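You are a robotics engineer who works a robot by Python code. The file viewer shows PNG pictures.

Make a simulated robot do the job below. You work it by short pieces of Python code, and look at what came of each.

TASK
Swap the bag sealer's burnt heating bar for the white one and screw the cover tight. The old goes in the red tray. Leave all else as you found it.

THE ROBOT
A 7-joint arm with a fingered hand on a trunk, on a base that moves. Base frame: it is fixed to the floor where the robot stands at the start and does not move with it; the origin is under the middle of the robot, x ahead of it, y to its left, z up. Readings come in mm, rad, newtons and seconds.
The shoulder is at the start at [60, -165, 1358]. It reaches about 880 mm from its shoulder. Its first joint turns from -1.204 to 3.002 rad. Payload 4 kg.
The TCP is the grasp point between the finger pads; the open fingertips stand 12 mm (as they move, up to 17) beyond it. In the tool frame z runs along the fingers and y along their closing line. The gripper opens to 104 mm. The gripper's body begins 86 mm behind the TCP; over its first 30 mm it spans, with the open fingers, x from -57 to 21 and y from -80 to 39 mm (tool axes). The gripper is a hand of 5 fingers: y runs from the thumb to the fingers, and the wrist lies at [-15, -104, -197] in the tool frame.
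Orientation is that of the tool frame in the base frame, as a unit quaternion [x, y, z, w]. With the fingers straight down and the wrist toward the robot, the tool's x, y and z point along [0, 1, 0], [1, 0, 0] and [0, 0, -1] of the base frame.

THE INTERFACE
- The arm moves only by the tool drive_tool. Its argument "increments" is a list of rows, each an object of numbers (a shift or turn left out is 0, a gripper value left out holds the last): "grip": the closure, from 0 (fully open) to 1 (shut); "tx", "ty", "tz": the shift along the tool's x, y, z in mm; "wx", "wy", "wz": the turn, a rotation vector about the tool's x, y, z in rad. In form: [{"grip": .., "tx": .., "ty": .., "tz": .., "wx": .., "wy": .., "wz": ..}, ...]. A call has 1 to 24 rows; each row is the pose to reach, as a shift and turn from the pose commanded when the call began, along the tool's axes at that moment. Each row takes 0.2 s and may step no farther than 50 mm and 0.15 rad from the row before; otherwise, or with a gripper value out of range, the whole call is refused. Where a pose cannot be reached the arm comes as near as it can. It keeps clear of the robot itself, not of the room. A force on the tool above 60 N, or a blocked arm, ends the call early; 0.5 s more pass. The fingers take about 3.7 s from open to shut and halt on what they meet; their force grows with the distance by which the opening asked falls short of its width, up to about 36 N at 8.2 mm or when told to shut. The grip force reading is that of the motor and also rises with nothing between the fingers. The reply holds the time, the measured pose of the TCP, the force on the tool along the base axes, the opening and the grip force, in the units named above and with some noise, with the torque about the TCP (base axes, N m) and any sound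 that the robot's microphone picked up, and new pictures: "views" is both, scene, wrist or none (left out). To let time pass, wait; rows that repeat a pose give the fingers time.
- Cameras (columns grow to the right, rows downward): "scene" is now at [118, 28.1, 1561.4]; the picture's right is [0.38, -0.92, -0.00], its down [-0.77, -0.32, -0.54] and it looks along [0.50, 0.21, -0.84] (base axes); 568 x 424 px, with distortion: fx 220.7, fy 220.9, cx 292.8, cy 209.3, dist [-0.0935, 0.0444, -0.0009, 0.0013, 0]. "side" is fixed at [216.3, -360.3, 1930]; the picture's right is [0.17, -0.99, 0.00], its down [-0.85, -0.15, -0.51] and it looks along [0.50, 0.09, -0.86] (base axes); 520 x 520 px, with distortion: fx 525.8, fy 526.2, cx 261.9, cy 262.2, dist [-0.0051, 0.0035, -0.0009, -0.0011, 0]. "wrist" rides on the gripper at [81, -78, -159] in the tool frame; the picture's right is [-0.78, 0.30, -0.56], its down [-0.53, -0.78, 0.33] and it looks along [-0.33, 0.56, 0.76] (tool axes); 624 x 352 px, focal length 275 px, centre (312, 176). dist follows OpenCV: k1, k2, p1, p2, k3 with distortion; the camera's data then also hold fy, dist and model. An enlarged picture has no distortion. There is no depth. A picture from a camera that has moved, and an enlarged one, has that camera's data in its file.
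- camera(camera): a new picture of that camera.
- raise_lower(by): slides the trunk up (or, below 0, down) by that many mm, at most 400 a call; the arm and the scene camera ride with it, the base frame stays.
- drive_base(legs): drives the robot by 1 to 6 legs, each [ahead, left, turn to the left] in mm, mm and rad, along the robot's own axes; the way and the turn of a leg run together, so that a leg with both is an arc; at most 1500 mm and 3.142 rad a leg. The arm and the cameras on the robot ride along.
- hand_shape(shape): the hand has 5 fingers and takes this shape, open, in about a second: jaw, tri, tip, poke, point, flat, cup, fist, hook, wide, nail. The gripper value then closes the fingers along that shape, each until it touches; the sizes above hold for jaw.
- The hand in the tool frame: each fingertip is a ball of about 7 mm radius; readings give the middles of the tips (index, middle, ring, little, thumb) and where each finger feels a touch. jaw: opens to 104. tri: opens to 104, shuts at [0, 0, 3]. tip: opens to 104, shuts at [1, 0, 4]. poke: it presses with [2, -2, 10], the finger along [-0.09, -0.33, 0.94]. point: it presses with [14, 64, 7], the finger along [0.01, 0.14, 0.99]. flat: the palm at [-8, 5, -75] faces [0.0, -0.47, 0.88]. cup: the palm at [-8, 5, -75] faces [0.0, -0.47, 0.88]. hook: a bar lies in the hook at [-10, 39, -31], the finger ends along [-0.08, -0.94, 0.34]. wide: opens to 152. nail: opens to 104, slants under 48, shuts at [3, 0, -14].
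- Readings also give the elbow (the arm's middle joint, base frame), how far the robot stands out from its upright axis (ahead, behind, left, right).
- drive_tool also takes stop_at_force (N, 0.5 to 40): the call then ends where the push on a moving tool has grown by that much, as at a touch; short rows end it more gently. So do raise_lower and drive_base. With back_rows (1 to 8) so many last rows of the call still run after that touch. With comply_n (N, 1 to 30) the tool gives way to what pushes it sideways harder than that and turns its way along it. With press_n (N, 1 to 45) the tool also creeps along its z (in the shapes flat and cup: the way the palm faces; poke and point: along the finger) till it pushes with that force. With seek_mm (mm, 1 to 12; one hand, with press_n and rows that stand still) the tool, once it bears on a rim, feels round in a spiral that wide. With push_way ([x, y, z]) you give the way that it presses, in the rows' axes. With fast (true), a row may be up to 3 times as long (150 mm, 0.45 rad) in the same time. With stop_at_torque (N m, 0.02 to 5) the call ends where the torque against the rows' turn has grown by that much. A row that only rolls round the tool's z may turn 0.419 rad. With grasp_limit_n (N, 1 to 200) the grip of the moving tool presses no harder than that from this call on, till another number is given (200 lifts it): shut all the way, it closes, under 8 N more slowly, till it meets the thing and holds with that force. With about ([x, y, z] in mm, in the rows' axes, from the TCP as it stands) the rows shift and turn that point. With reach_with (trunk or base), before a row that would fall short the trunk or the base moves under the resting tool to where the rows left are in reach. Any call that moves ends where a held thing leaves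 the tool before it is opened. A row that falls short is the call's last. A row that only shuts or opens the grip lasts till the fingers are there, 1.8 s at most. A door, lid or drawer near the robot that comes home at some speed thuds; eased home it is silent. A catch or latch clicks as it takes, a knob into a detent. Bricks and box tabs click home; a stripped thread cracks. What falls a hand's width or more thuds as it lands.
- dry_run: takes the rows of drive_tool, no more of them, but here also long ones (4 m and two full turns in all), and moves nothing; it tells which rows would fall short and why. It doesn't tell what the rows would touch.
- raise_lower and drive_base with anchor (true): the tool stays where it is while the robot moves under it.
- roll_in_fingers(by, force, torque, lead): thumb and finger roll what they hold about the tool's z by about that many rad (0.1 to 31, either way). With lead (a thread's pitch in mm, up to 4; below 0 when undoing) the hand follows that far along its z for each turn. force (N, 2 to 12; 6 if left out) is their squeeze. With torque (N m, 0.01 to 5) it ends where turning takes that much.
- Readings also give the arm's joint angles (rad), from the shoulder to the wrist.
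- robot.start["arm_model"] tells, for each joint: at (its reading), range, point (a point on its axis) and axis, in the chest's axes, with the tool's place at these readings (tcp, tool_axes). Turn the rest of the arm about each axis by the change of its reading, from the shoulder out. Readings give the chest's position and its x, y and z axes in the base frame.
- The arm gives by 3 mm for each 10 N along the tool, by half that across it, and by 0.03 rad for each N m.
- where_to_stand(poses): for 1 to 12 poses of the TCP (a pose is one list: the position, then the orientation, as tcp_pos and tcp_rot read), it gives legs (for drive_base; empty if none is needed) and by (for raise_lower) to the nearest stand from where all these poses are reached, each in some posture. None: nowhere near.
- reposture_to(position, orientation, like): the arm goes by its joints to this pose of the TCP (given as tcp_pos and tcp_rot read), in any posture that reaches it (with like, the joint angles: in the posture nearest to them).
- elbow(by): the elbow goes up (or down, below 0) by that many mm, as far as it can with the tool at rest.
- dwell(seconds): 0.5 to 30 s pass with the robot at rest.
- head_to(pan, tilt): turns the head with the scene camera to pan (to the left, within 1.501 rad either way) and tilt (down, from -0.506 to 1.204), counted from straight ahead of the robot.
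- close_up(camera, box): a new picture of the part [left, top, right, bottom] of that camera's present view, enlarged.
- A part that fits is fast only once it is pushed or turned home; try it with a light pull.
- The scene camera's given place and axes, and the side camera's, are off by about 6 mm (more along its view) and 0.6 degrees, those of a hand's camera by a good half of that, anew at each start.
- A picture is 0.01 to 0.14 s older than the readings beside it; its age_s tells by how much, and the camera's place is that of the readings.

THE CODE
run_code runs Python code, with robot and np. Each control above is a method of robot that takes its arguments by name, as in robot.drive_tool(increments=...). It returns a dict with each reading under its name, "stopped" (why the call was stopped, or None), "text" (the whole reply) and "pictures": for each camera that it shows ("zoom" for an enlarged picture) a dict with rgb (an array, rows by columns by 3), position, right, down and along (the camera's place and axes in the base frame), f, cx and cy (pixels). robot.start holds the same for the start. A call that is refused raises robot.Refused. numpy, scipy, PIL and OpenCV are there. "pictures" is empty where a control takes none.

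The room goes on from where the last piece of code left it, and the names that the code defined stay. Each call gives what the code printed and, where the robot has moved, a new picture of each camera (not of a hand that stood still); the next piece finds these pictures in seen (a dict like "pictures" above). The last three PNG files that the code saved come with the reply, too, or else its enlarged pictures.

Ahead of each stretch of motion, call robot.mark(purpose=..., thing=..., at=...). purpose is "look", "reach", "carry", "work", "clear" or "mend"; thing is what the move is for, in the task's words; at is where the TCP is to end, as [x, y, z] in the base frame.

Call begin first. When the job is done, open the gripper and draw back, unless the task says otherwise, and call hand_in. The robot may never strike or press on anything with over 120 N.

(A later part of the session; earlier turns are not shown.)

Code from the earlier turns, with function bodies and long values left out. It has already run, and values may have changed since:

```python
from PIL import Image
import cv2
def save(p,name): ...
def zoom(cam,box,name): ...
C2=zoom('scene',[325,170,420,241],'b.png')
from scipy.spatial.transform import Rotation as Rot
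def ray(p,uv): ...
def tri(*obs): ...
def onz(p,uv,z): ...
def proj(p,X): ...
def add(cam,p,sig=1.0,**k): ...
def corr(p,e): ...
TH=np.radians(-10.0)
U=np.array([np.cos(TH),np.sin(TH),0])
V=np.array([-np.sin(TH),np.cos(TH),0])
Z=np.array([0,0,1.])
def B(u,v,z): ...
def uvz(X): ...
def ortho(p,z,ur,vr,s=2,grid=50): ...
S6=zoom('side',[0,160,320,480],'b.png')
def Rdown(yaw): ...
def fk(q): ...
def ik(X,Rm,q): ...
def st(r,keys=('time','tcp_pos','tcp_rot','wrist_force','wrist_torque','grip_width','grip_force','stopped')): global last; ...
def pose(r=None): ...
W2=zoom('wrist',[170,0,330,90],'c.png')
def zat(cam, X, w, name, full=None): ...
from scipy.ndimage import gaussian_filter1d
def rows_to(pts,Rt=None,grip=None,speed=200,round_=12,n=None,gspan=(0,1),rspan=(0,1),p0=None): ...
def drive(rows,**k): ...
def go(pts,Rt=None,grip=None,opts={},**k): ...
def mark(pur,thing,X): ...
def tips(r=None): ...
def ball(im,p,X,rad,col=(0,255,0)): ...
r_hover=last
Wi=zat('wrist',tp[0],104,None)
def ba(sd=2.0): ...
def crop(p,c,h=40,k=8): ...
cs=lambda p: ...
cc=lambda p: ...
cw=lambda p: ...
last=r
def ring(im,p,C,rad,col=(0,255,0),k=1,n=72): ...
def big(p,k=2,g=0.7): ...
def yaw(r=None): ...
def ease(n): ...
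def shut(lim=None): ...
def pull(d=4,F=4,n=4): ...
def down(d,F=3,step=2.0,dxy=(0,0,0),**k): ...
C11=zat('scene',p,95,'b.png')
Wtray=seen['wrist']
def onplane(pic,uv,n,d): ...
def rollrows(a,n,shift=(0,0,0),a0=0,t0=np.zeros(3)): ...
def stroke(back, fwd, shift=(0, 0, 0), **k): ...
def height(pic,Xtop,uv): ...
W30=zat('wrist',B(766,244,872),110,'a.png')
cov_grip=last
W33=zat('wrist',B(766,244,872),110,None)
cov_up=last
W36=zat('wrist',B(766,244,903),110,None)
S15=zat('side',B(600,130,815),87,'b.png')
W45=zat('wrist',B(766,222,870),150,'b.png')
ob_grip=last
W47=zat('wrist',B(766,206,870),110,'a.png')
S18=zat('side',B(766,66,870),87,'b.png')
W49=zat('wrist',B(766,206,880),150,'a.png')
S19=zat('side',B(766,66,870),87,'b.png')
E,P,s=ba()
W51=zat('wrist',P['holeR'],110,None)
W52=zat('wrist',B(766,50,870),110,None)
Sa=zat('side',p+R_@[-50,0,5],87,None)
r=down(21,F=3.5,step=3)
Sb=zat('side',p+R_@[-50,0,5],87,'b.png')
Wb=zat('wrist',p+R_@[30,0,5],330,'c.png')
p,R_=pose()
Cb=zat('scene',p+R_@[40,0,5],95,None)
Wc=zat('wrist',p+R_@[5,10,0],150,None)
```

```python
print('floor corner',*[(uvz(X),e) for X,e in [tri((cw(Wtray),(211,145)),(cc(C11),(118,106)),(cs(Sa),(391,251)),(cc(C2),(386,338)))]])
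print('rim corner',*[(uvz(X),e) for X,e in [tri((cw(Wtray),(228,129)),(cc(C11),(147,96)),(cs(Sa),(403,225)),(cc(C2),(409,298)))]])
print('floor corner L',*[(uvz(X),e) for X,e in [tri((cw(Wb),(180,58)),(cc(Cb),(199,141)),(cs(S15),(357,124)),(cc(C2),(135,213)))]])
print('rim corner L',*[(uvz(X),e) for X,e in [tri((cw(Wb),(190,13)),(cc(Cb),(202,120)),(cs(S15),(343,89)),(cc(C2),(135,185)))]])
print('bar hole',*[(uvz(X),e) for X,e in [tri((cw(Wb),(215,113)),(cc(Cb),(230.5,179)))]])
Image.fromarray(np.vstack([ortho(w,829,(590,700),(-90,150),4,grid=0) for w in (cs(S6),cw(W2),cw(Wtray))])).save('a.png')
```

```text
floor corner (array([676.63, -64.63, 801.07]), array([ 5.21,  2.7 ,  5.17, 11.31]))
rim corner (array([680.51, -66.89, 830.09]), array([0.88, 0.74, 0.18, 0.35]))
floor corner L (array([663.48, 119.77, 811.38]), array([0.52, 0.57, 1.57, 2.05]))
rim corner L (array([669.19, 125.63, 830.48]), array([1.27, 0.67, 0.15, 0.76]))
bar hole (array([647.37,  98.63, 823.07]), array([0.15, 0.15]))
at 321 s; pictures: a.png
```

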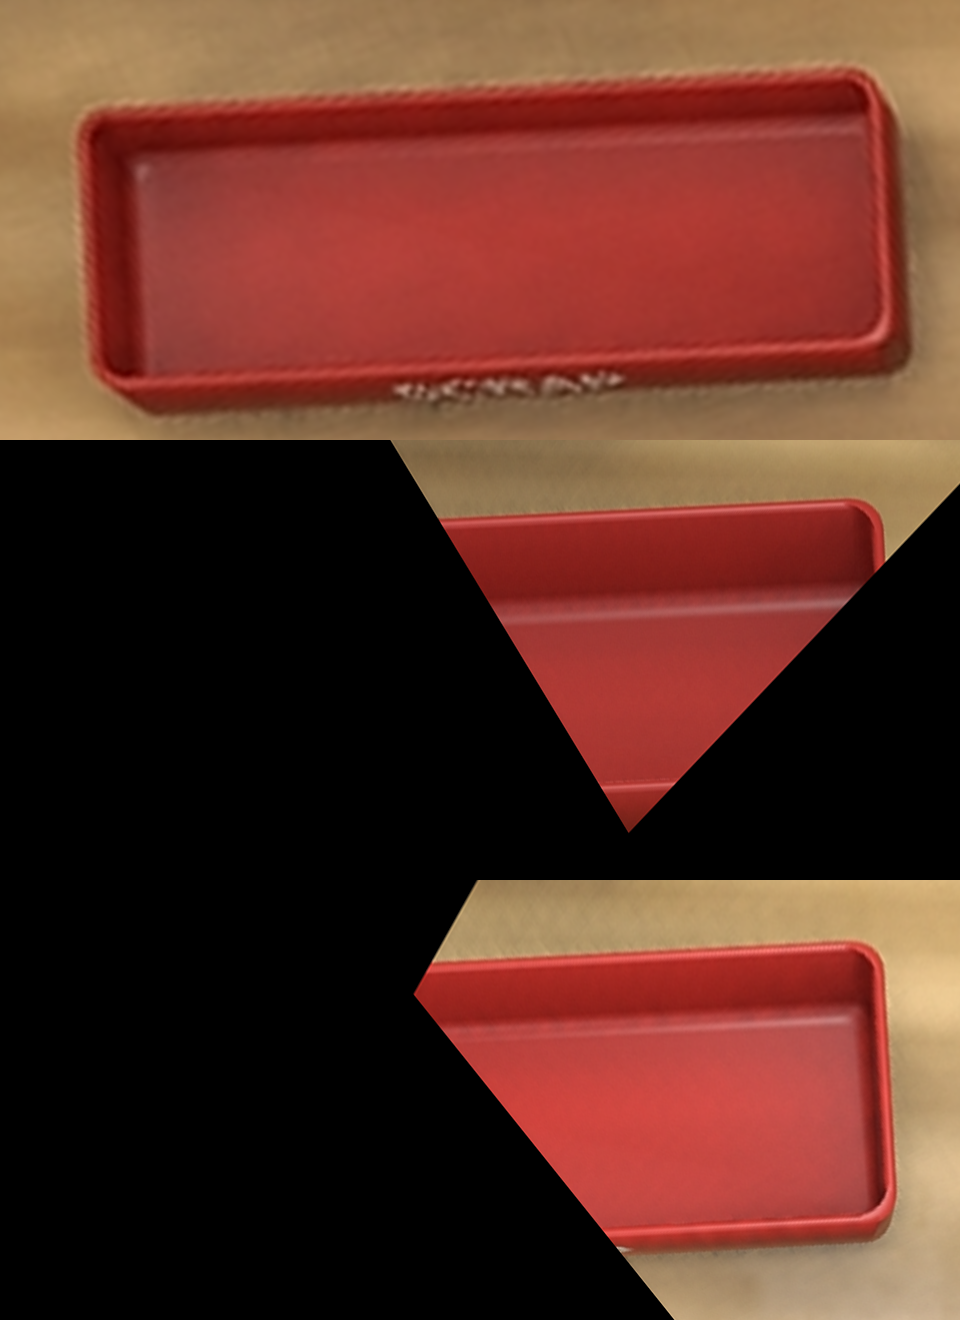

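```python
p,R_=pose();p0,R0_=pose(ob_grip)
for n,pic,uv in (('oholeR',cs(Sb),(301,285)),('oholeR',cs(Sa),(302.5,280.5)),('oholeL',cc(Cb),(230.5,179)),('oholeL',cw(Wb),(215,113))):
    X=p+R_@(R0_.T@(P[n]-p0));print(n,uvz(X),proj(pic,X),uv,[uvz(onz(pic,uv,z_)) for z_ in (823,833)])
print(proj(cw(W51),P['holeR']),proj(cw(W52),P['studR']),proj(cc(Cb),P['holeR'])*2,proj(cc(Cb),P['studR'])*2)
Wd=zat('wrist',p+R_@[70,0,5],130,'a.png')
Wf=robot.camera(camera='wrist')['pictures']['wrist']
im=big(Wf,2,1)
for z_,col in ((830,(0,255,0)),(811,(0,255,255))):
    c=[B(645.5,29,z_)+Rot.from_rotvec([0,0,np.radians(3)]).apply(B(a,b,0)) for a,b in ((32,97),(32,-97),(-32,-97),(-32,97))]
    cv2.polylines(im,[np.array([proj(cw(Wf),x)*2 for x in c]).round().astype('i4')],True,col,1)
Image.fromarray(im).save('b.png')
```

```text
oholeR [650.61 -40.04 832.39] [305.65 270.19] (301, 285) [array([647.74, -38.34, 823.  ]), array([644.36, -40.87, 833.  ])]
oholeR [650.61 -40.04 832.39] [305.65 270.19] (302.5, 280.5) [array([649.6 , -38.16, 823.  ]), array([646.2 , -40.69, 833.  ])]
oholeL [643.99  99.44 833.2 ] [233.64 178.67] (230.5, 179) [array([647.24,  98.68, 823.  ]), array([642.93, 100.88, 833.  ])]
oholeL [643.99  99.44 833.2 ] [215.82 108.28] (215, 113) [array([647.56,  98.58, 823.  ]), array([642.54,  98.78, 833.  ])]
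[313.24 174.07] [473.49 230.57] [217.57 139.45] [907.1   80.77]
at 321 s; pictures: a.png, b.png
```

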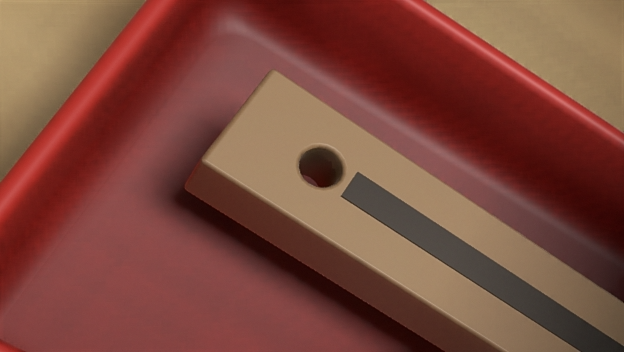

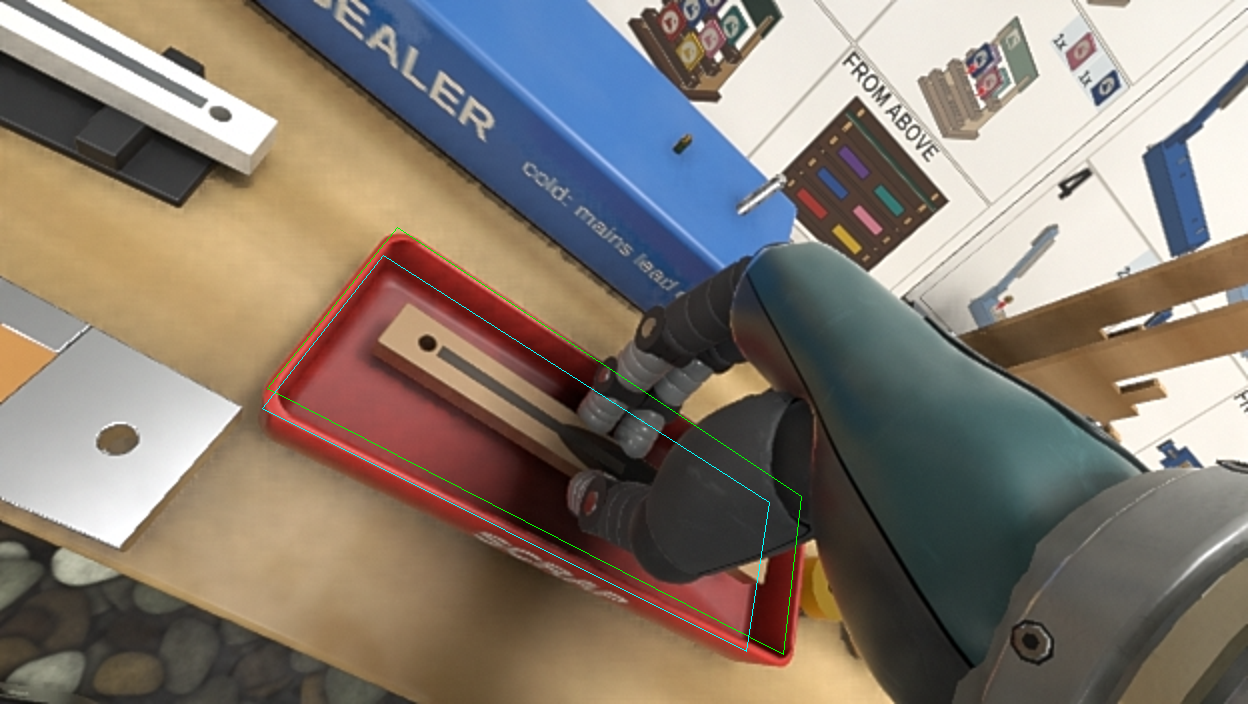

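```python
add('wrist',W51,sig=2.5,holeR=(319,171.5));add('wrist',W52,sig=2,studR=(476,582-352))
mark('clear','burnt heating bar',pose()[0]+50*Z)
r=drive([{'grip':0.78}])
p,R_=pose();We=zat('wrist',p+R_@[70,0,5],130,None)
Image.fromarray(np.vstack([Wd['rgb'],We['rgb']])).save('a.png')
WB=B(656.6,253.2,0);Rw=Rdown(TH+np.radians(11.0))
mark('reach','white heating bar',WB+824.5*Z)
r=go([p+45*Z,WB+880*Z,WB+846*Z],Rw,grip=0.73,gspan=(0.35,0.8),rspan=(0.15,0.85),speed=190)
print(r['fingertips'],np.degrees(yaw()-TH))
W53=zat('wrist',P['holeL'],110,'b.png');print(proj(cw(W53),P['holeL']))
S21=zat('side',B(650,100,820),125,'c.png')
```

```text
time=322.5 | tcp_pos=[643.8, -84.0, 830.2] | tcp_rot=[0.748, 0.664, 0.003, 0.001] | wrist_force=[-0.2, 0.9, 1.1] | wrist_torque=[-0.03, -0.04, -0.03] | grip_width=23.5 | grip_force=0.0 | stopped=None | uvz [648.61  29.07 830.2 ]
time=325.3 | tcp_pos=[691.1, 134.5, 845.7] | tcp_rot=[0.702, 0.712, -0.002, 0.001] | wrist_force=[0.4, 0.0, -0.4] | wrist_torque=[0.0, 0.02, -0.03] | grip_width=27.3 | grip_force=0.0 | stopped=None | uvz [657.24 252.46 845.7 ]
[[8.5, 20.9, 4.3], [-8.1, 21.5, 3.8], [-25.1, -7.3, -54.5], [-35.7, -8.0, -61.3], [0.2, -21.4, 2.9]] 10.810218399731855
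[310.64 175.49]
at 325 s; pictures: scene, wrist, side, a.png, b.png, c.png
```

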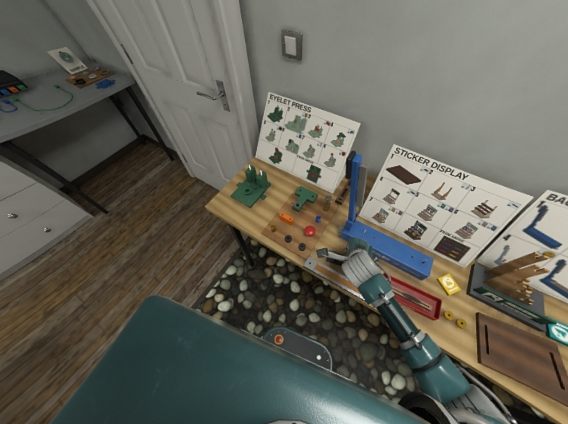

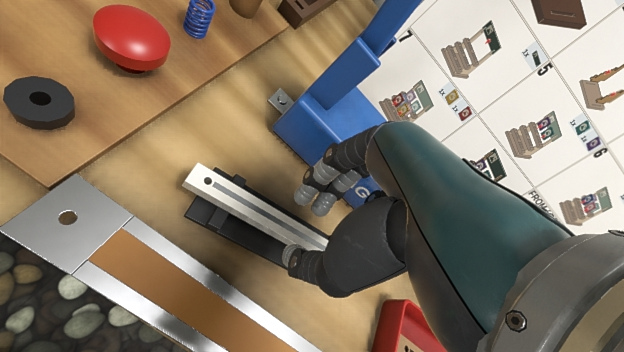

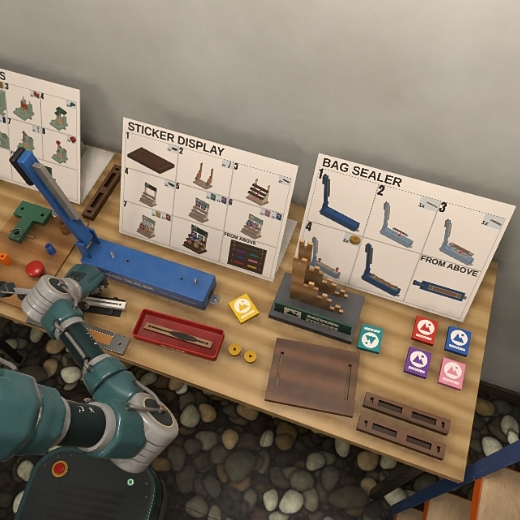

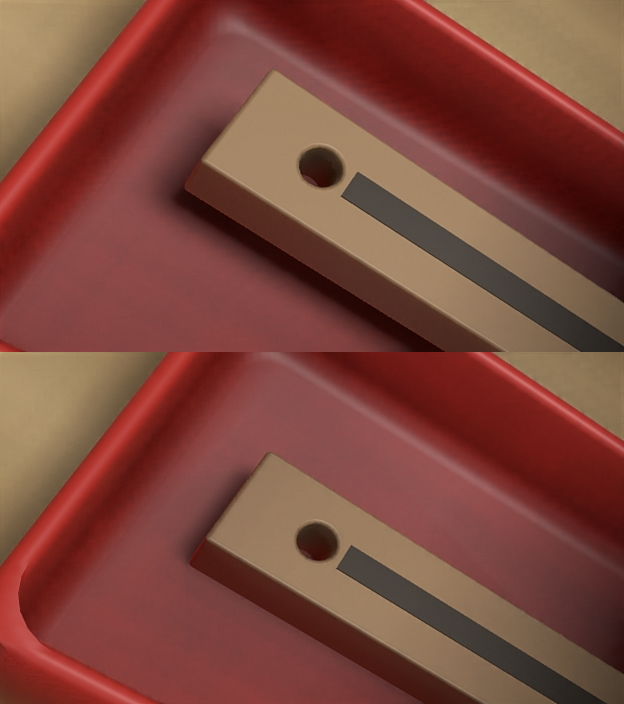

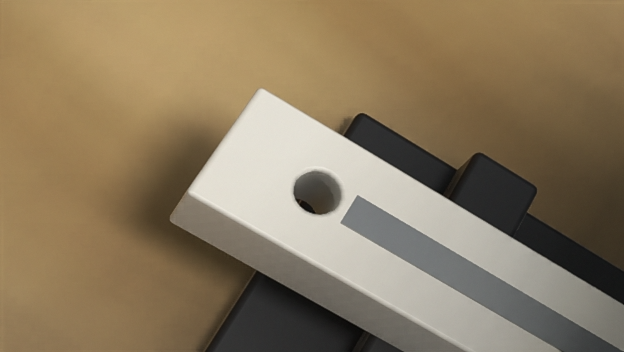

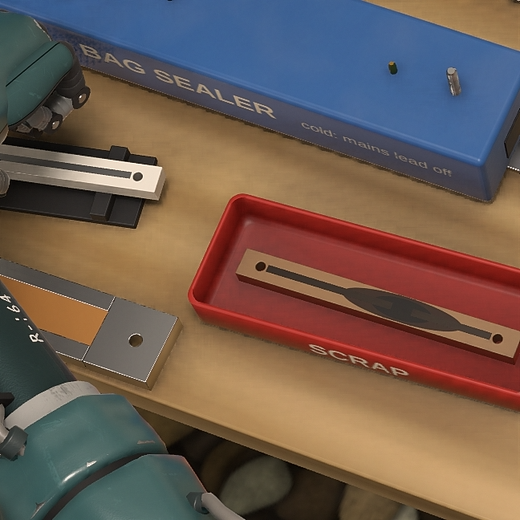

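```python
add('wrist',W53,sig=2.5,holeL=(318,191),barBL=(261,88))
E,P,s=ba()
for n in ('holeL','holeR','oholeL','oholeR','studL','studR'): print(n,uvz(P[n]))
hl=onz(cw(W53),(318,191),P['holeL'][2]);print(uvz(hl))
d=P['holeR']-P['holeL'];d[2]=0;d/=np.linalg.norm(d);yw=np.arctan2(d[1],d[0])+np.pi/2;print(np.degrees(yw-TH))
T=(hl+P['holeL'])/2+d*70;T[2]=(P['holeL'][2]+P['holeR'][2])/2-3.5;T=T+0.3*U;print(uvz(T))
r=go([T],Rdown(yw),n=6,opts=dict(stop_at_force=4));print(np.degrees(yaw()-TH),r.get('touch'))
W54=zat('wrist',P['holeL'],110,None)
if not r['stopped']:
    r=drive([{'grip':1.0}],grasp_limit_n=15);print(r['fingertips'],r.get('touch'))
    W55=zat('wrist',P['holeL'],110,None);wb_grip=last
    Image.fromarray(np.vstack([W54['rgb'],W55['rgb']])).save('a.png')
    S22=zat('side',P['holeR'],87,'b.png')
```

```text
holeL [642.9  322.09 828.39]
holeR [669.92 184.57 827.52]
oholeL [766.82 205.94 869.75]
oholeR [765.93  66.25 869.1 ]
studL [767.3  244.02 882.78]
studR [766.13  27.78 881.91]
[642.05 320.71 828.39]
11.116260422331571
[656.27 252.71 824.45]
time=326.8 | tcp_pos=[689.9, 136.3, 824.2] | tcp_rot=[0.702, 0.712, -0.002, 0.001] | wrist_force=[0.6, -0.2, 0.3] | wrist_torque=[-0.01, 0.05, 0.0] | grip_width=27.3 | grip_force=0.1 | stopped=None | uvz [655.75 254.03 824.2 ]
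10.810218399731855 None
time=328.4 | tcp_pos=[689.6, 137.0, 823.8] | tcp_rot=[0.702, 0.712, -0.002, 0.001] | wrist_force=[1.3, 0.1, -0.2] | wrist_torque=[-0.04, 0.0, -0.02] | grip_width=12.2 | grip_force=15.1 | stopped=None | uvz [655.33 254.67 823.8 ]
[[7.7, 12.4, 4.4], [-9.0, 12.2, 4.7], [-24.6, -8.3, -61.5], [-35.9, -6.9, -66.4], [-0.7, -12.7, 2.3]] [[8.3, 8.1, 4.1], [-9.7, 8.3, 4.1], None, None, [0.2, -8.4, 2.1]]
at 328 s; pictures: scene, wrist, side, a.png, b.png
```

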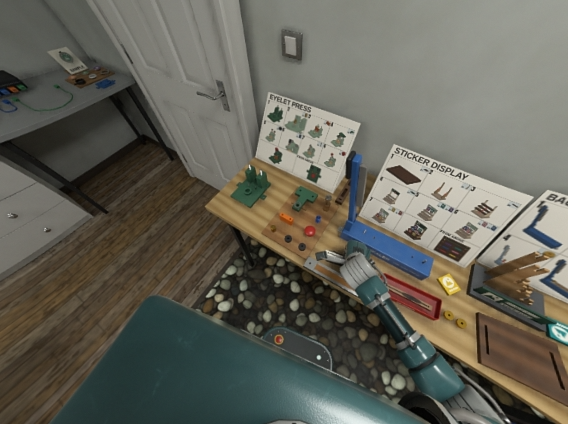

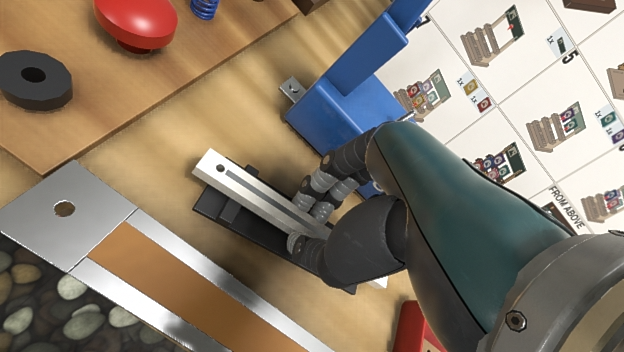

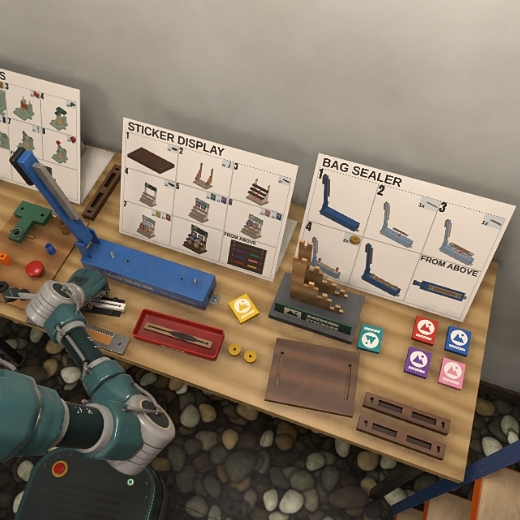

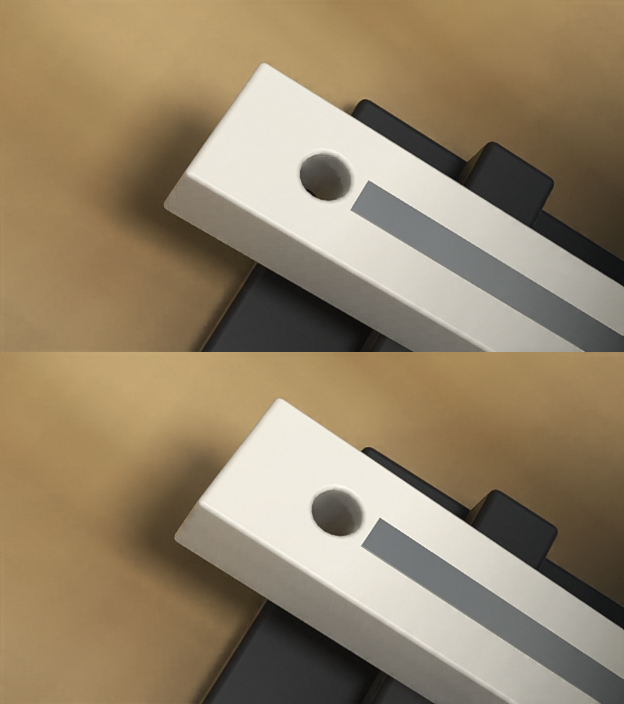

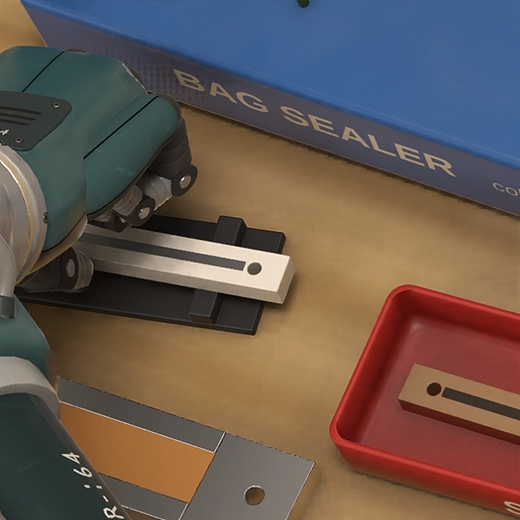

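```python
p,R_=pose()
hL=R_.T@(onz(cw(W55),(337,159),P['holeL'][2])-p)
ref=onz(cs(S21),(138,176),P['holeR'][2])
hR=R_.T@(onz(cs(S22),(254,268),P['holeR'][2])-ref+P['holeR']-p)
print(hL,hR,np.linalg.norm(hL-hR))
def fit2(aL,aR,bL,bR):
    # level tool pose that takes tool points aL,aR onto bL,bR
    R1=Rdown(0);da=R1@(aL-aR);db=bL-bR
    y=np.arctan2(db[1],db[0])-np.arctan2(da[1],da[0]);R2=Rdown(y)
    return (bL+bR)/2-R2@((aL+aR)/2),R2,y
T,Rb,y=fit2(hL,hR,P['oholeL'],P['oholeR']);print(uvz(T),np.degrees(y-TH))
mark('carry','white heating bar',T)
r=go([p+70*Z,B(715,160,915),T+48*Z,T+15*Z],Rb,rspan=(0.2,0.8),speed=140)
print(r['fingertips'],np.degrees(yaw()-TH),r['joint angles'],ob_grip['joint angles'])
p,R_=pose()
W56=zat('wrist',p+R_@hL+15*V,150,'a.png');S23=zat('side',B(766,66,870),87,'b.png');C25=zat('scene',B(766,206,870),95,'c.png')
W57=zat('wrist',p+R_@hR,104,None)
```

```text
[67.05  3.8  -4.88] [-71.28  -2.69  -3.41] 138.4893029927013
[765.73 138.18 865.28] 2.3262751898048646
time=331.9 | tcp_pos=[779.2, 1.6, 879.1] | tcp_rot=[0.75, 0.661, 0.003, -0.003] | wrist_force=[-1.0, -1.1, -0.7] | wrist_torque=[0.04, 0.01, 0.0] | grip_width=11.9 | grip_force=15.0 | stopped=None | uvz [767.08 136.88 879.1 ]
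[[7.7, 12.4, 4.4], [-8.5, 12.8, 3.9], [-24.9, -3.9, -66.0], [-37.7, -5.3, -71.5], [0.2, -12.8, 4.0]] 2.7817344553731456 [0.269, 0.653, -0.653, 1.745, 0.201, -1.101, 0.867] [0.295, 0.658, -0.709, 1.714, 0.169, -1.103, 0.955]
at 332 s; pictures: scene, wrist, side, a.png, b.png, c.png
```

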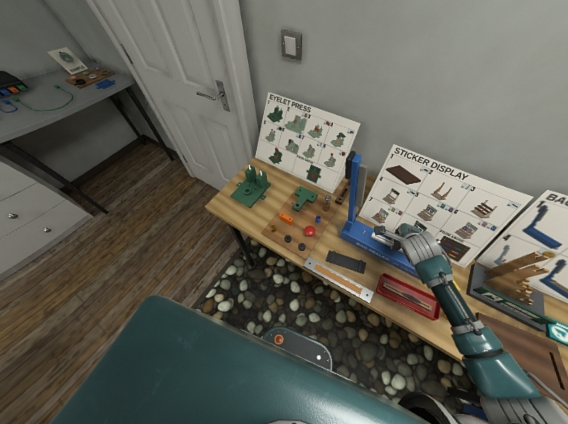

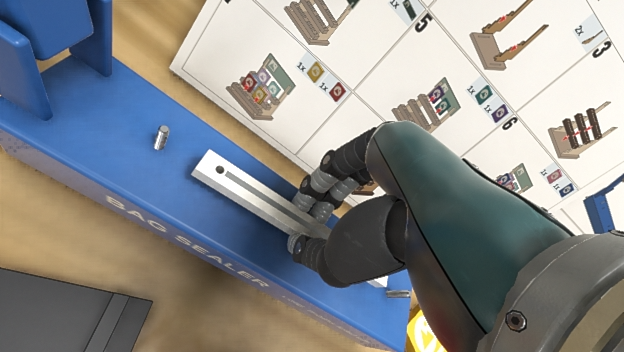

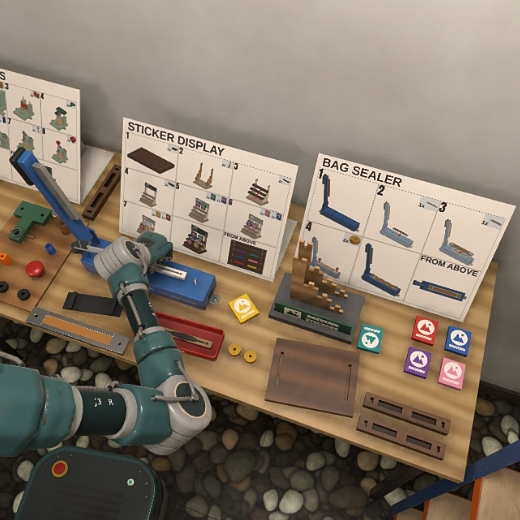

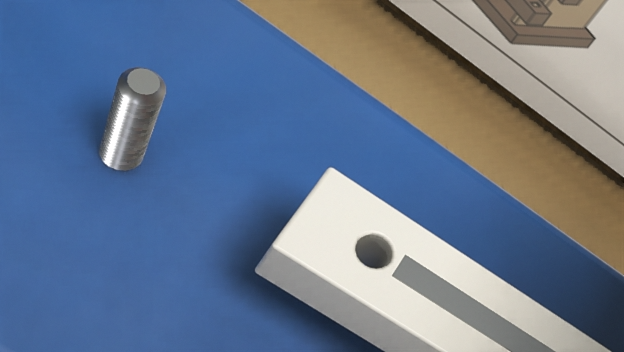

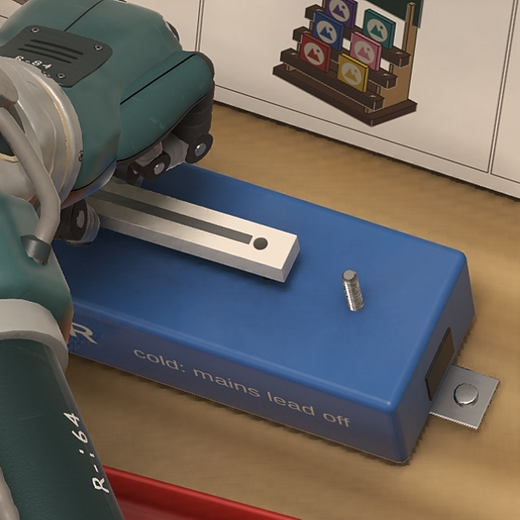

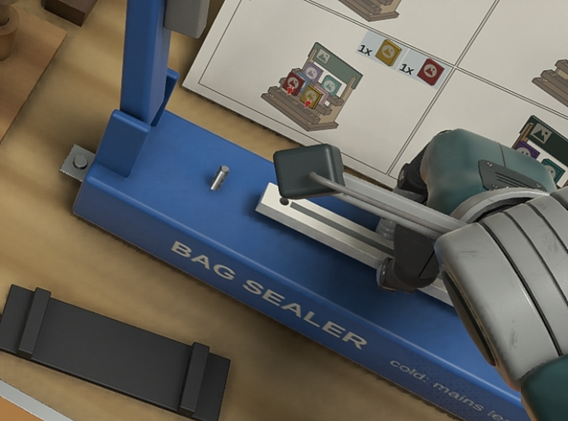

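```python
def blob(pic,c,rad,dark=True,show=None):
    # centre of a dark hole on a light face, by an ellipse fit to its rim
    g=cv2.GaussianBlur(pic['rgb'].astype('f4').mean(2),(0,0),0.7);c=np.array(c,float)
    for it in range(2):
        pts=[]
        for t in np.linspace(0,2*np.pi,60,endpoint=False):
            rr=np.linspace(0.55*rad,1.45*rad,60);xs=c[0]+rr*np.cos(t);ys=c[1]+rr*np.sin(t)
            v=cv2.remap(g,xs.astype('f4')[None],ys.astype('f4')[None],cv2.INTER_LINEAR)[0]
            dv=gaussian_filter1d(np.gradient(v),1.5)*(1 if dark else -1);k=np.argmax(dv);pts.append((xs[k],ys[k]))
        el=cv2.fitEllipse(np.array(pts,'f4'));c=np.array(el[0])
    return c,el[1]
p,R_=pose()
print(blob(W56,(374,251),18),blob(W56,(143.5,81.5),14,False),blob(S23,(260.5,243.5),7),blob(S18,(261.5,263),7.5),blob(S19,(256,239),7))
Image.fromarray(np.hstack([crop(S23,(260,243),20,10),crop(S23,(349,274),20,10),crop(S18,(261,263),20,10)])).save('a.png')
save(W57,'b.png')
ax=P['studL']-P['studR'];ax[2]=0;ax/=np.linalg.norm(ax)
zL=(p+R_@hL)[2];zR=(p+R_@hR)[2];print(zL,zR)
eL=onz(cw(W56),blob(W56,(374,251),18)[0],zL)-(onz(cw(W56),(143.5,81.5),P['studL'][2])-38*ax)
eR=onz(cs(S23),blob(S23,(260.5,243.5),7)[0],zR)-(onz(cs(S23),(349,274.5),P['studR'][2])+38*ax)
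eR2=onz(cs(S23),blob(S23,(260.5,243.5),7)[0],zR)-onz(cs(S18),blob(S18,(261.5,263),7.5)[0],P['oholeR'][2])
print(uvz(eL),uvz(eR),uvz(eR2))
print('by pose',uvz(p+R_@hL-P['oholeL']),uvz(p+R_@hR-P['oholeR']))
print('old bar check',uvz(onz(cw(W45),(407.5,221),P['oholeL'][2])-(onz(cw(W45),(190.5,51.5),P['studL'][2])-38*ax)))
```

```text
(array([373.6 , 250.94]), (33.05888366699219, 38.92474365234375)) (array([143.23,  81.05]), (25.38249969482422, 33.36796569824219)) (array([260.03, 243.28]), (12.182634353637695, 14.734021186828613)) (array([261.57, 262.58]), (12.217867851257324, 14.42211627960205)) (array([255.44, 238.91]), (12.641777992248535, 14.551435470581055))
884.54515139838 881.9085089076316
[-3.04  0.13  1.77] [ 0.88 -0.26 -0.  ] [ 1.63 -0.56 12.81]
by pose [ 0.82 -1.95 14.79] [ 1.93 -0.72 12.81]
old bar check [  0.17   0.18 -13.02]
at 332 s; pictures: a.png, b.png
```

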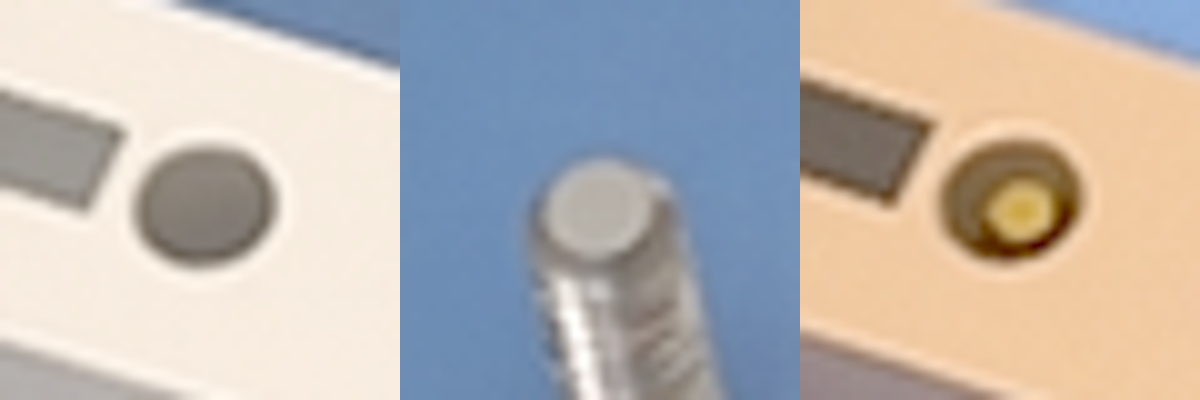

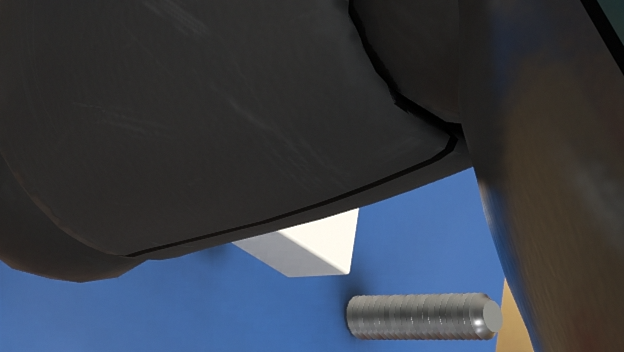

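```python
print('studL seen',uvz(onz(cw(W56),(143.3,81.2),P['studL'][2])),'studR seen',uvz(onz(cw(W57),(492,317),P['studR'][2])))
print('studL W49',uvz(onz(cw(W49),(81.5,25),P['studL'][2])),'W45',uvz(onz(cw(W45),(190.5,51.5),P['studL'][2])),'W33',uvz(onz(cw(W33),(348.5,117),P['studL'][2])),'W30',uvz(onz(cw(W30),(331,144),P['studL'][2])))
print('tool z',R_[:,2]*1000,pose(ob_grip)[1][:,2]*1000,pose(wb_grip)[1][:,2]*1000)
Xs,e=tri((cw(W57),(492,317)),(cs(S23),(349,274.3)));print(uvz(Xs),e)
Xc,e=tri((cw(W57),(350,274)),(cs(S23),(284.5,269.5)));print(uvz(Xc),e,uvz(Xc-Xs))
W58=zat('wrist',p+R_@hL,110,None)
for w,c in ((W53,(318,191)),(W54,(326,175.5)),(W55,(337,159)),(W58,proj(W58,onz(W56,(373.6,251),880))),(W47,(320,178.5))):
    c2,axs=blob(w,c,26);o,d=ray(cw(w),c2);print(c2,axs,w['f'],o[2],d[2])
Image.fromarray(np.vstack([W55['rgb'],W58['rgb']])).save('a.png')
Image.fromarray(np.hstack([crop(S23,(285,262),30,10),crop(C25,(272,200),30,10)])).save('b.png')
```

```text
studL seen [766.3  243.84 882.78] studR seen [764.8   30.39 881.91]
studL W49 [766.73 244.3  882.78] W45 [767.7  244.39 882.78] W33 [767.97 243.61 882.78] W30 [765.94 243.24 882.78]
tool z [   0.53    8.47 -999.96] [   -1.53    -1.29 -1000.  ] [  -1.38   -4.25 -999.99]
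[766.31  28.42 880.47] [0.67 0.67]
[760.95  53.24 878.63] [0.51 0.51] [-5.35 24.82 -1.84]
[317.07 192.31] (42.77606201171875, 48.977622985839844) 1561.2 1007.637726250744 -0.9119389920031491
[325.06 176.77] (45.24539566040039, 53.3184700012207) 1561.2 985.8341968367392 -0.8899998046290041
[336.64 160.53] (44.43708801269531, 53.31644821166992) 1561.2 985.4374085189232 -0.8860833100968973
[271.71 196.79] (44.85068130493164, 53.26597595214844) 1561.2 1039.5034608530038 -0.8881956855367568
[319.39 178.54] (47.547264099121094, 53.71286392211914) 1561.2 1029.8246860936251 -0.8986340098016485
at 332 s; pictures: a.png, b.png
```

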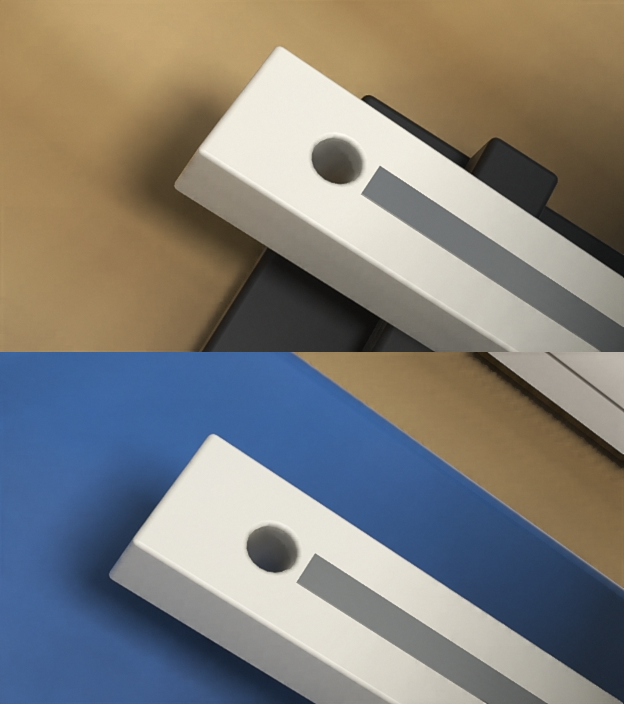

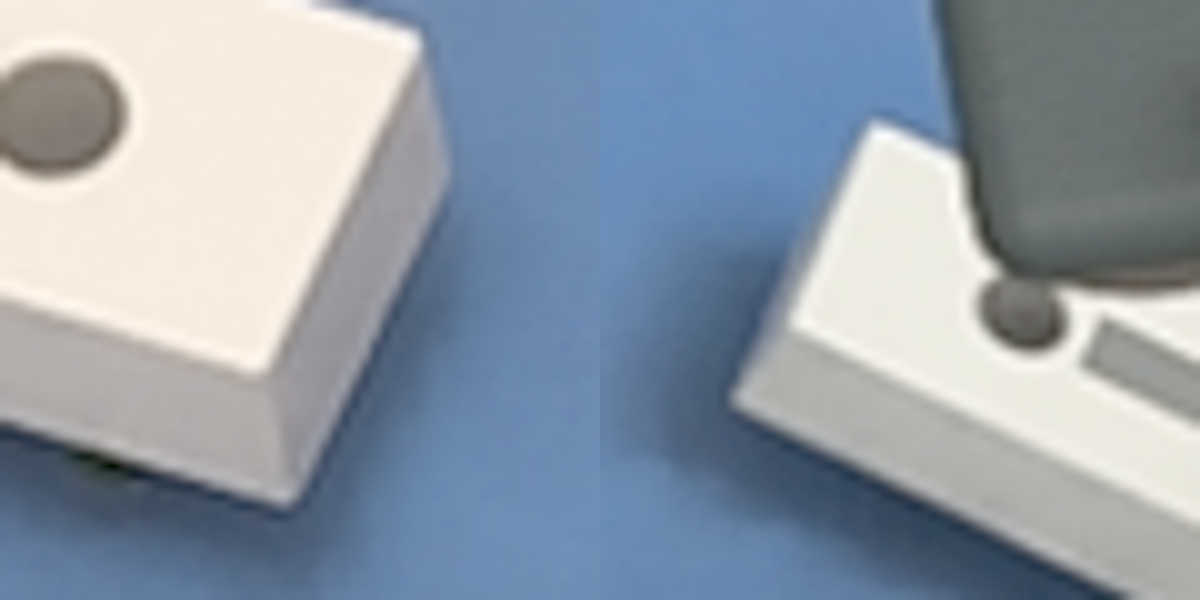

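```python
np.set_printoptions(precision=3)
for w,rr in ((W47,ob_grip),(W55,wb_grip),(W58,last),(W56,last),(W33,cov_grip),(W36,cov_up),(Wi,r_hover)):
    pp,RR=pose(rr);print(RR.T@(w['position']-pp),RR.T@w['along'],RR.T@w['right'],w['cx'],w['cy'])
for w,c in ((W55,(336.64,160.53)),(W58,(271.71,196.79)),(W56,(373.6,250.94)),(W47,(319.4,178.5))):
    print((np.array(c)-[w['cx'],w['cy']])/w['f']*275+[312,176])
print(p,pose()[0],hL)
np.set_printoptions(precision=2)
```

```text
[  80.386  -78.054 -159.823] [-0.331  0.557  0.761] [-0.777  0.297 -0.555] 879.3 193.0
[  79.123  -76.807 -157.926] [-0.333  0.557  0.761] [-0.776  0.298 -0.557] 856.6 204.4
[  81.618  -79.2   -155.772] [-0.334  0.556  0.761] [-0.776  0.295 -0.557] 794.2 232.7
[  81.618  -79.2   -155.772] [-0.334  0.556  0.761] [-0.776  0.295 -0.557] 755.1 277.5
[  81.352  -77.996 -157.679] [-0.337  0.556  0.76 ] [-0.775  0.295 -0.559] 1231.0 408.6
[  80.163  -79.808 -157.396] [-0.335  0.556  0.761] [-0.777  0.294 -0.557] 1236.7 414.3
[  82.671  -78.241 -157.3  ] [-0.335  0.555  0.762] [-0.776  0.296 -0.557] 246.4 71.6
[220.411 168.272]
[219.965 169.675]
[219.947 169.591]
[213.376 173.446]
[779.2   1.6 879.1] [779.2   1.6 879.1] [67.05   3.805 -4.879]
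at 332 s; pictures: none, as the robot has not moved
```

```python
def nudge(d,rot=(0,0,0),n=3,**k):
    # d, rot in u,v,z
    R_=pose()[1];t=R_.T@B(*d);w=R_.T@B(*rot)
    return drive([dict(zip(('tx','ty','tz','wx','wy','wz'),map(float,np.r_[t,w]*e))) for e in ease(n)],**k)
print('scene',uvz(onz(cc(C25),(284,201.2),P['studL'][2]+1.6)-(onz(cc(C25),(226,170),P['studL'][2])-38*ax)))
r=nudge((0.5,0.3,-2),(-0.015,0,np.radians(-1.95)),stop_at_force=3)
def look_bar(tag='a.png'):
    p,R_=pose();print('yaw',np.degrees(yaw()-TH),'tool z',R_[:,2]*1000)
    a=robot.close_up(camera='wrist',box=[130,110,280,195])['pictures']['zoom']
    b=robot.close_up(camera='wrist',box=[335,255,439,314])['pictures']['zoom']
    c=zat('side',B(766,66,870),87,None);d=zat('scene',B(766,206,870),95,None)
    top=np.hstack([a['rgb'][:350],b['rgb'][:350]])
    bot=np.hstack([cv2.resize(c['rgb'][220:320,230:386],None,fx=4,fy=4,interpolation=cv2.INTER_CUBIC),cv2.resize(d['rgb'][145:245,180:336],None,fx=4,fy=4,interpolation=cv2.INTER_CUBIC)])
    w=min(top.shape[1],bot.shape[1]);print(a['rgb'].shape,b['rgb'].shape)
    Image.fromarray(np.vstack([top[:,:w],bot[:,:w]])).save(tag);return a,b,c,d
La,Lb,Lc,Ld=look_bar()
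```

```text
scene [-2.41  0.88  1.6 ]
time=332.9 | tcp_pos=[779.5, 0.9, 877.3] | tcp_rot=[0.761, 0.648, -0.004, 0.003] | wrist_force=[-0.6, -0.1, -0.9] | wrist_torque=[-0.01, 0.0, -0.01] | grip_width=11.9 | grip_force=14.2 | stopped=None | uvz [767.5  136.25 877.3 ]
yaw 0.8293537709521834 tool z [  -2.2    -9.76 -999.95]
(352, 624, 3) (352, 624, 3)
at 333 s; pictures: scene, wrist, side, a.png
```

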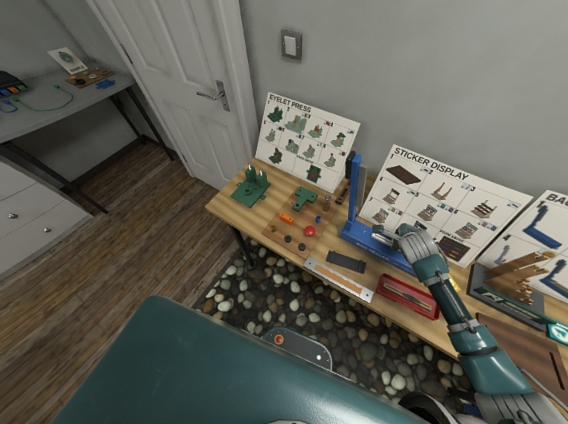

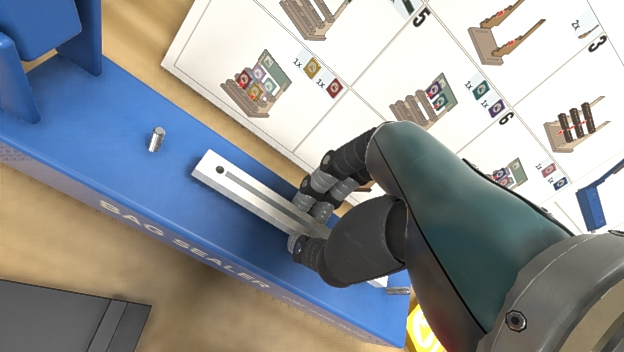

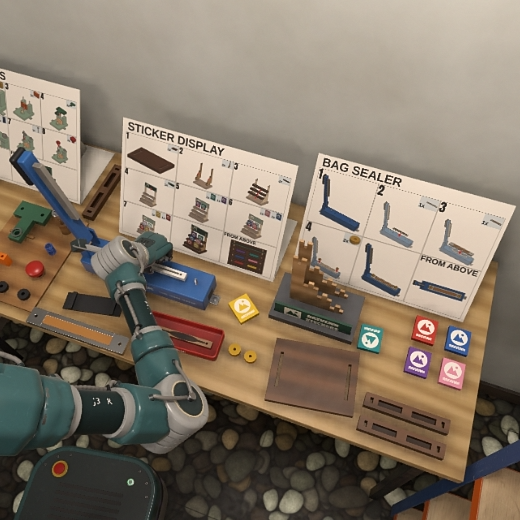

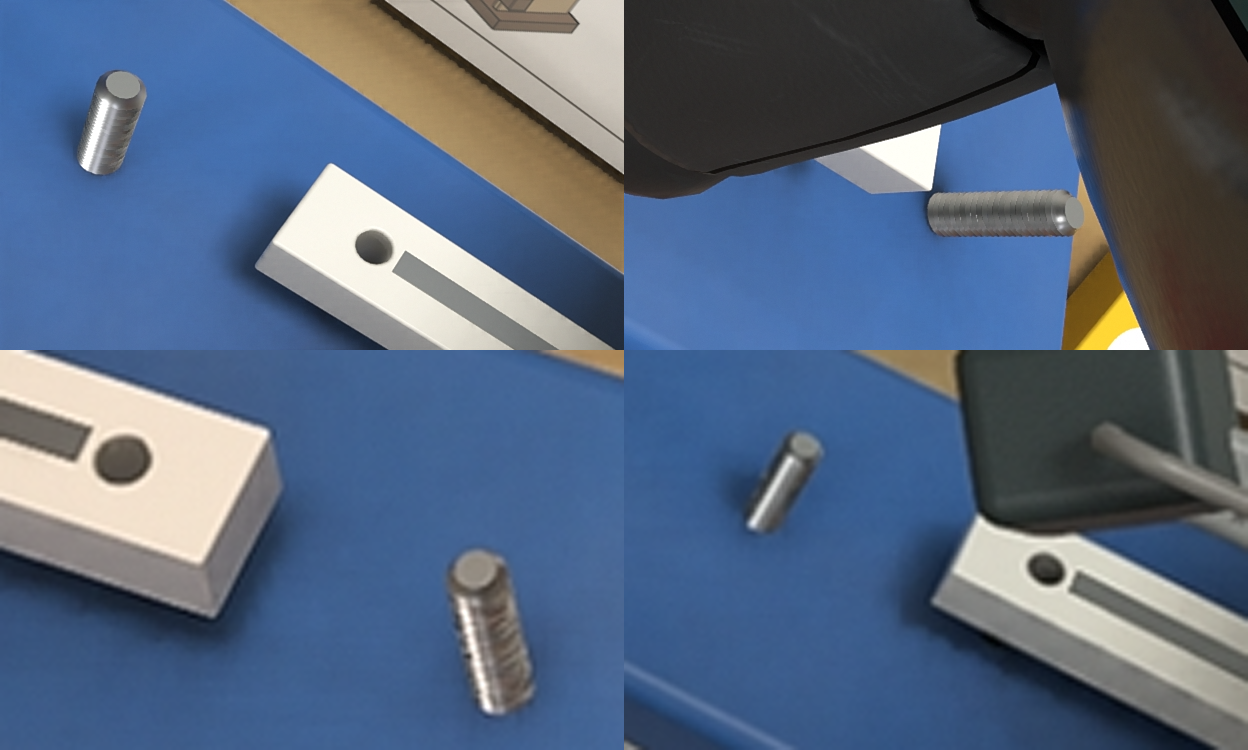

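```python
def shifted(pic,d):
    q=dict(pic);q['position']=pic['position']+d;return q
def anchor(obs):
    # shift of the camera that puts the known points on their rays
    A=np.eye(3)*1e-3;b=np.zeros(3)
    for pic,uv,X in obs:
        o,d=ray(pic,uv);M=np.eye(3)-np.outer(d,d);A+=M;b+=M@(X-o)
    return np.linalg.solve(A,b)
def bar_err(La,Lb,Lc,sL,hLp,sR,cR,hRs,cRs):
    sL=blob(La,sL,14,False)[0];hLp=blob(La,hLp,18)[0];hRs=blob(Lc,hRs,7)[0]
    dw=anchor([(cw(La),sL,P['studL']),(cw(Lb),sR,P['studR'])]);ds=anchor([(cs(Lc),(348.6,274.6),P['studR'])])
    a,b,c=shifted(cw(La),dw),shifted(cw(Lb),dw),shifted(cs(Lc),ds)
    rng=np.linalg.norm(onz(cw(W55),(336.64,160.53),P['holeL'][2])-cw(W55)['position'])
    o,d=ray(a,hLp);XL=o+d*rng
    eL=XL-(onz(a,sL,P['studL'][2])-38*ax)
    Xc,e=tri((b,cR),(c,cRs));eR=onz(c,hRs,Xc[2])-(P['studR']+38*ax)
    print('dw',dw,'eL',uvz(eL),'eR',uvz(eR),'corner',uvz(Xc-P['studR']),e);return eL,eR
eL,eR=bar_err(La,Lb,Lc,(122,85),(373,247),(1074-624,214),(932-624,191),(260.3,247),(280.7,273.3))
print('scene',uvz(onz(cc(Ld),(285.3,199.4),P['studL'][2]+eL[2])-(onz(cc(Ld),(224.6,168.6),P['studL'][2])-38*ax)))
ds=anchor([(cs(S18),(348.6,274.6),P['studR'])]);print('old R',uvz(onz(shifted(cs(S18),ds),(261.57,262.58),P['studR'][2]-13)-(P['studR']+38*ax)))
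```

```text
dw [ 0.71 -1.06  1.06] eL [ 0.57 -0.83 -1.86] eR [ 0.23 -0.55 -1.64] corner [-7.39 25.29 -1.64] [0.06 0.06]
scene [ 0.89 -0.72 -1.86]
old R [ -0.57   0.24 -13.  ]
at 333 s; pictures: none, as the robot has not moved
```

```python
mark('carry','white heating bar',pose()[0]-12*Z)
r=down(16,F=5,step=2,dxy=B(-0.5,0.7,0));print(r['fingertips'],r.get('touch'))
La,Lb,Lc,Ld=look_bar()
```

```text
time=335.1 | tcp_pos=[779.0, 4.4, 867.4] | tcp_rot=[0.761, 0.648, -0.004, 0.003] | wrist_force=[1.0, -1.9, 0.5] | wrist_torque=[-0.04, -0.01, -0.01] | grip_width=11.8 | grip_force=15.2 | stopped=stopped in row 8: the force on the tool changed by as much as was asked; the commanded pose now lies on the row's line, as far along as the tool got | uvz [766.4  139.61 867.4 ]
[[7.7, 12.4, 4.4], [-8.5, 12.8, 3.9], [-24.9, -3.9, -66.0], [-37.7, -5.3, -71.5], [-1.1, -13.4, 2.8]] [[7.8, 8.3, 4.4], [-9.8, 7.5, 3.6], None, None, [-0.8, -7.8, 2.8]]
yaw 0.8293537709521834 tool z [  -2.2    -9.76 -999.95]
(352, 624, 3) (352, 624, 3)
at 335 s; pictures: scene, wrist, side, a.png
```

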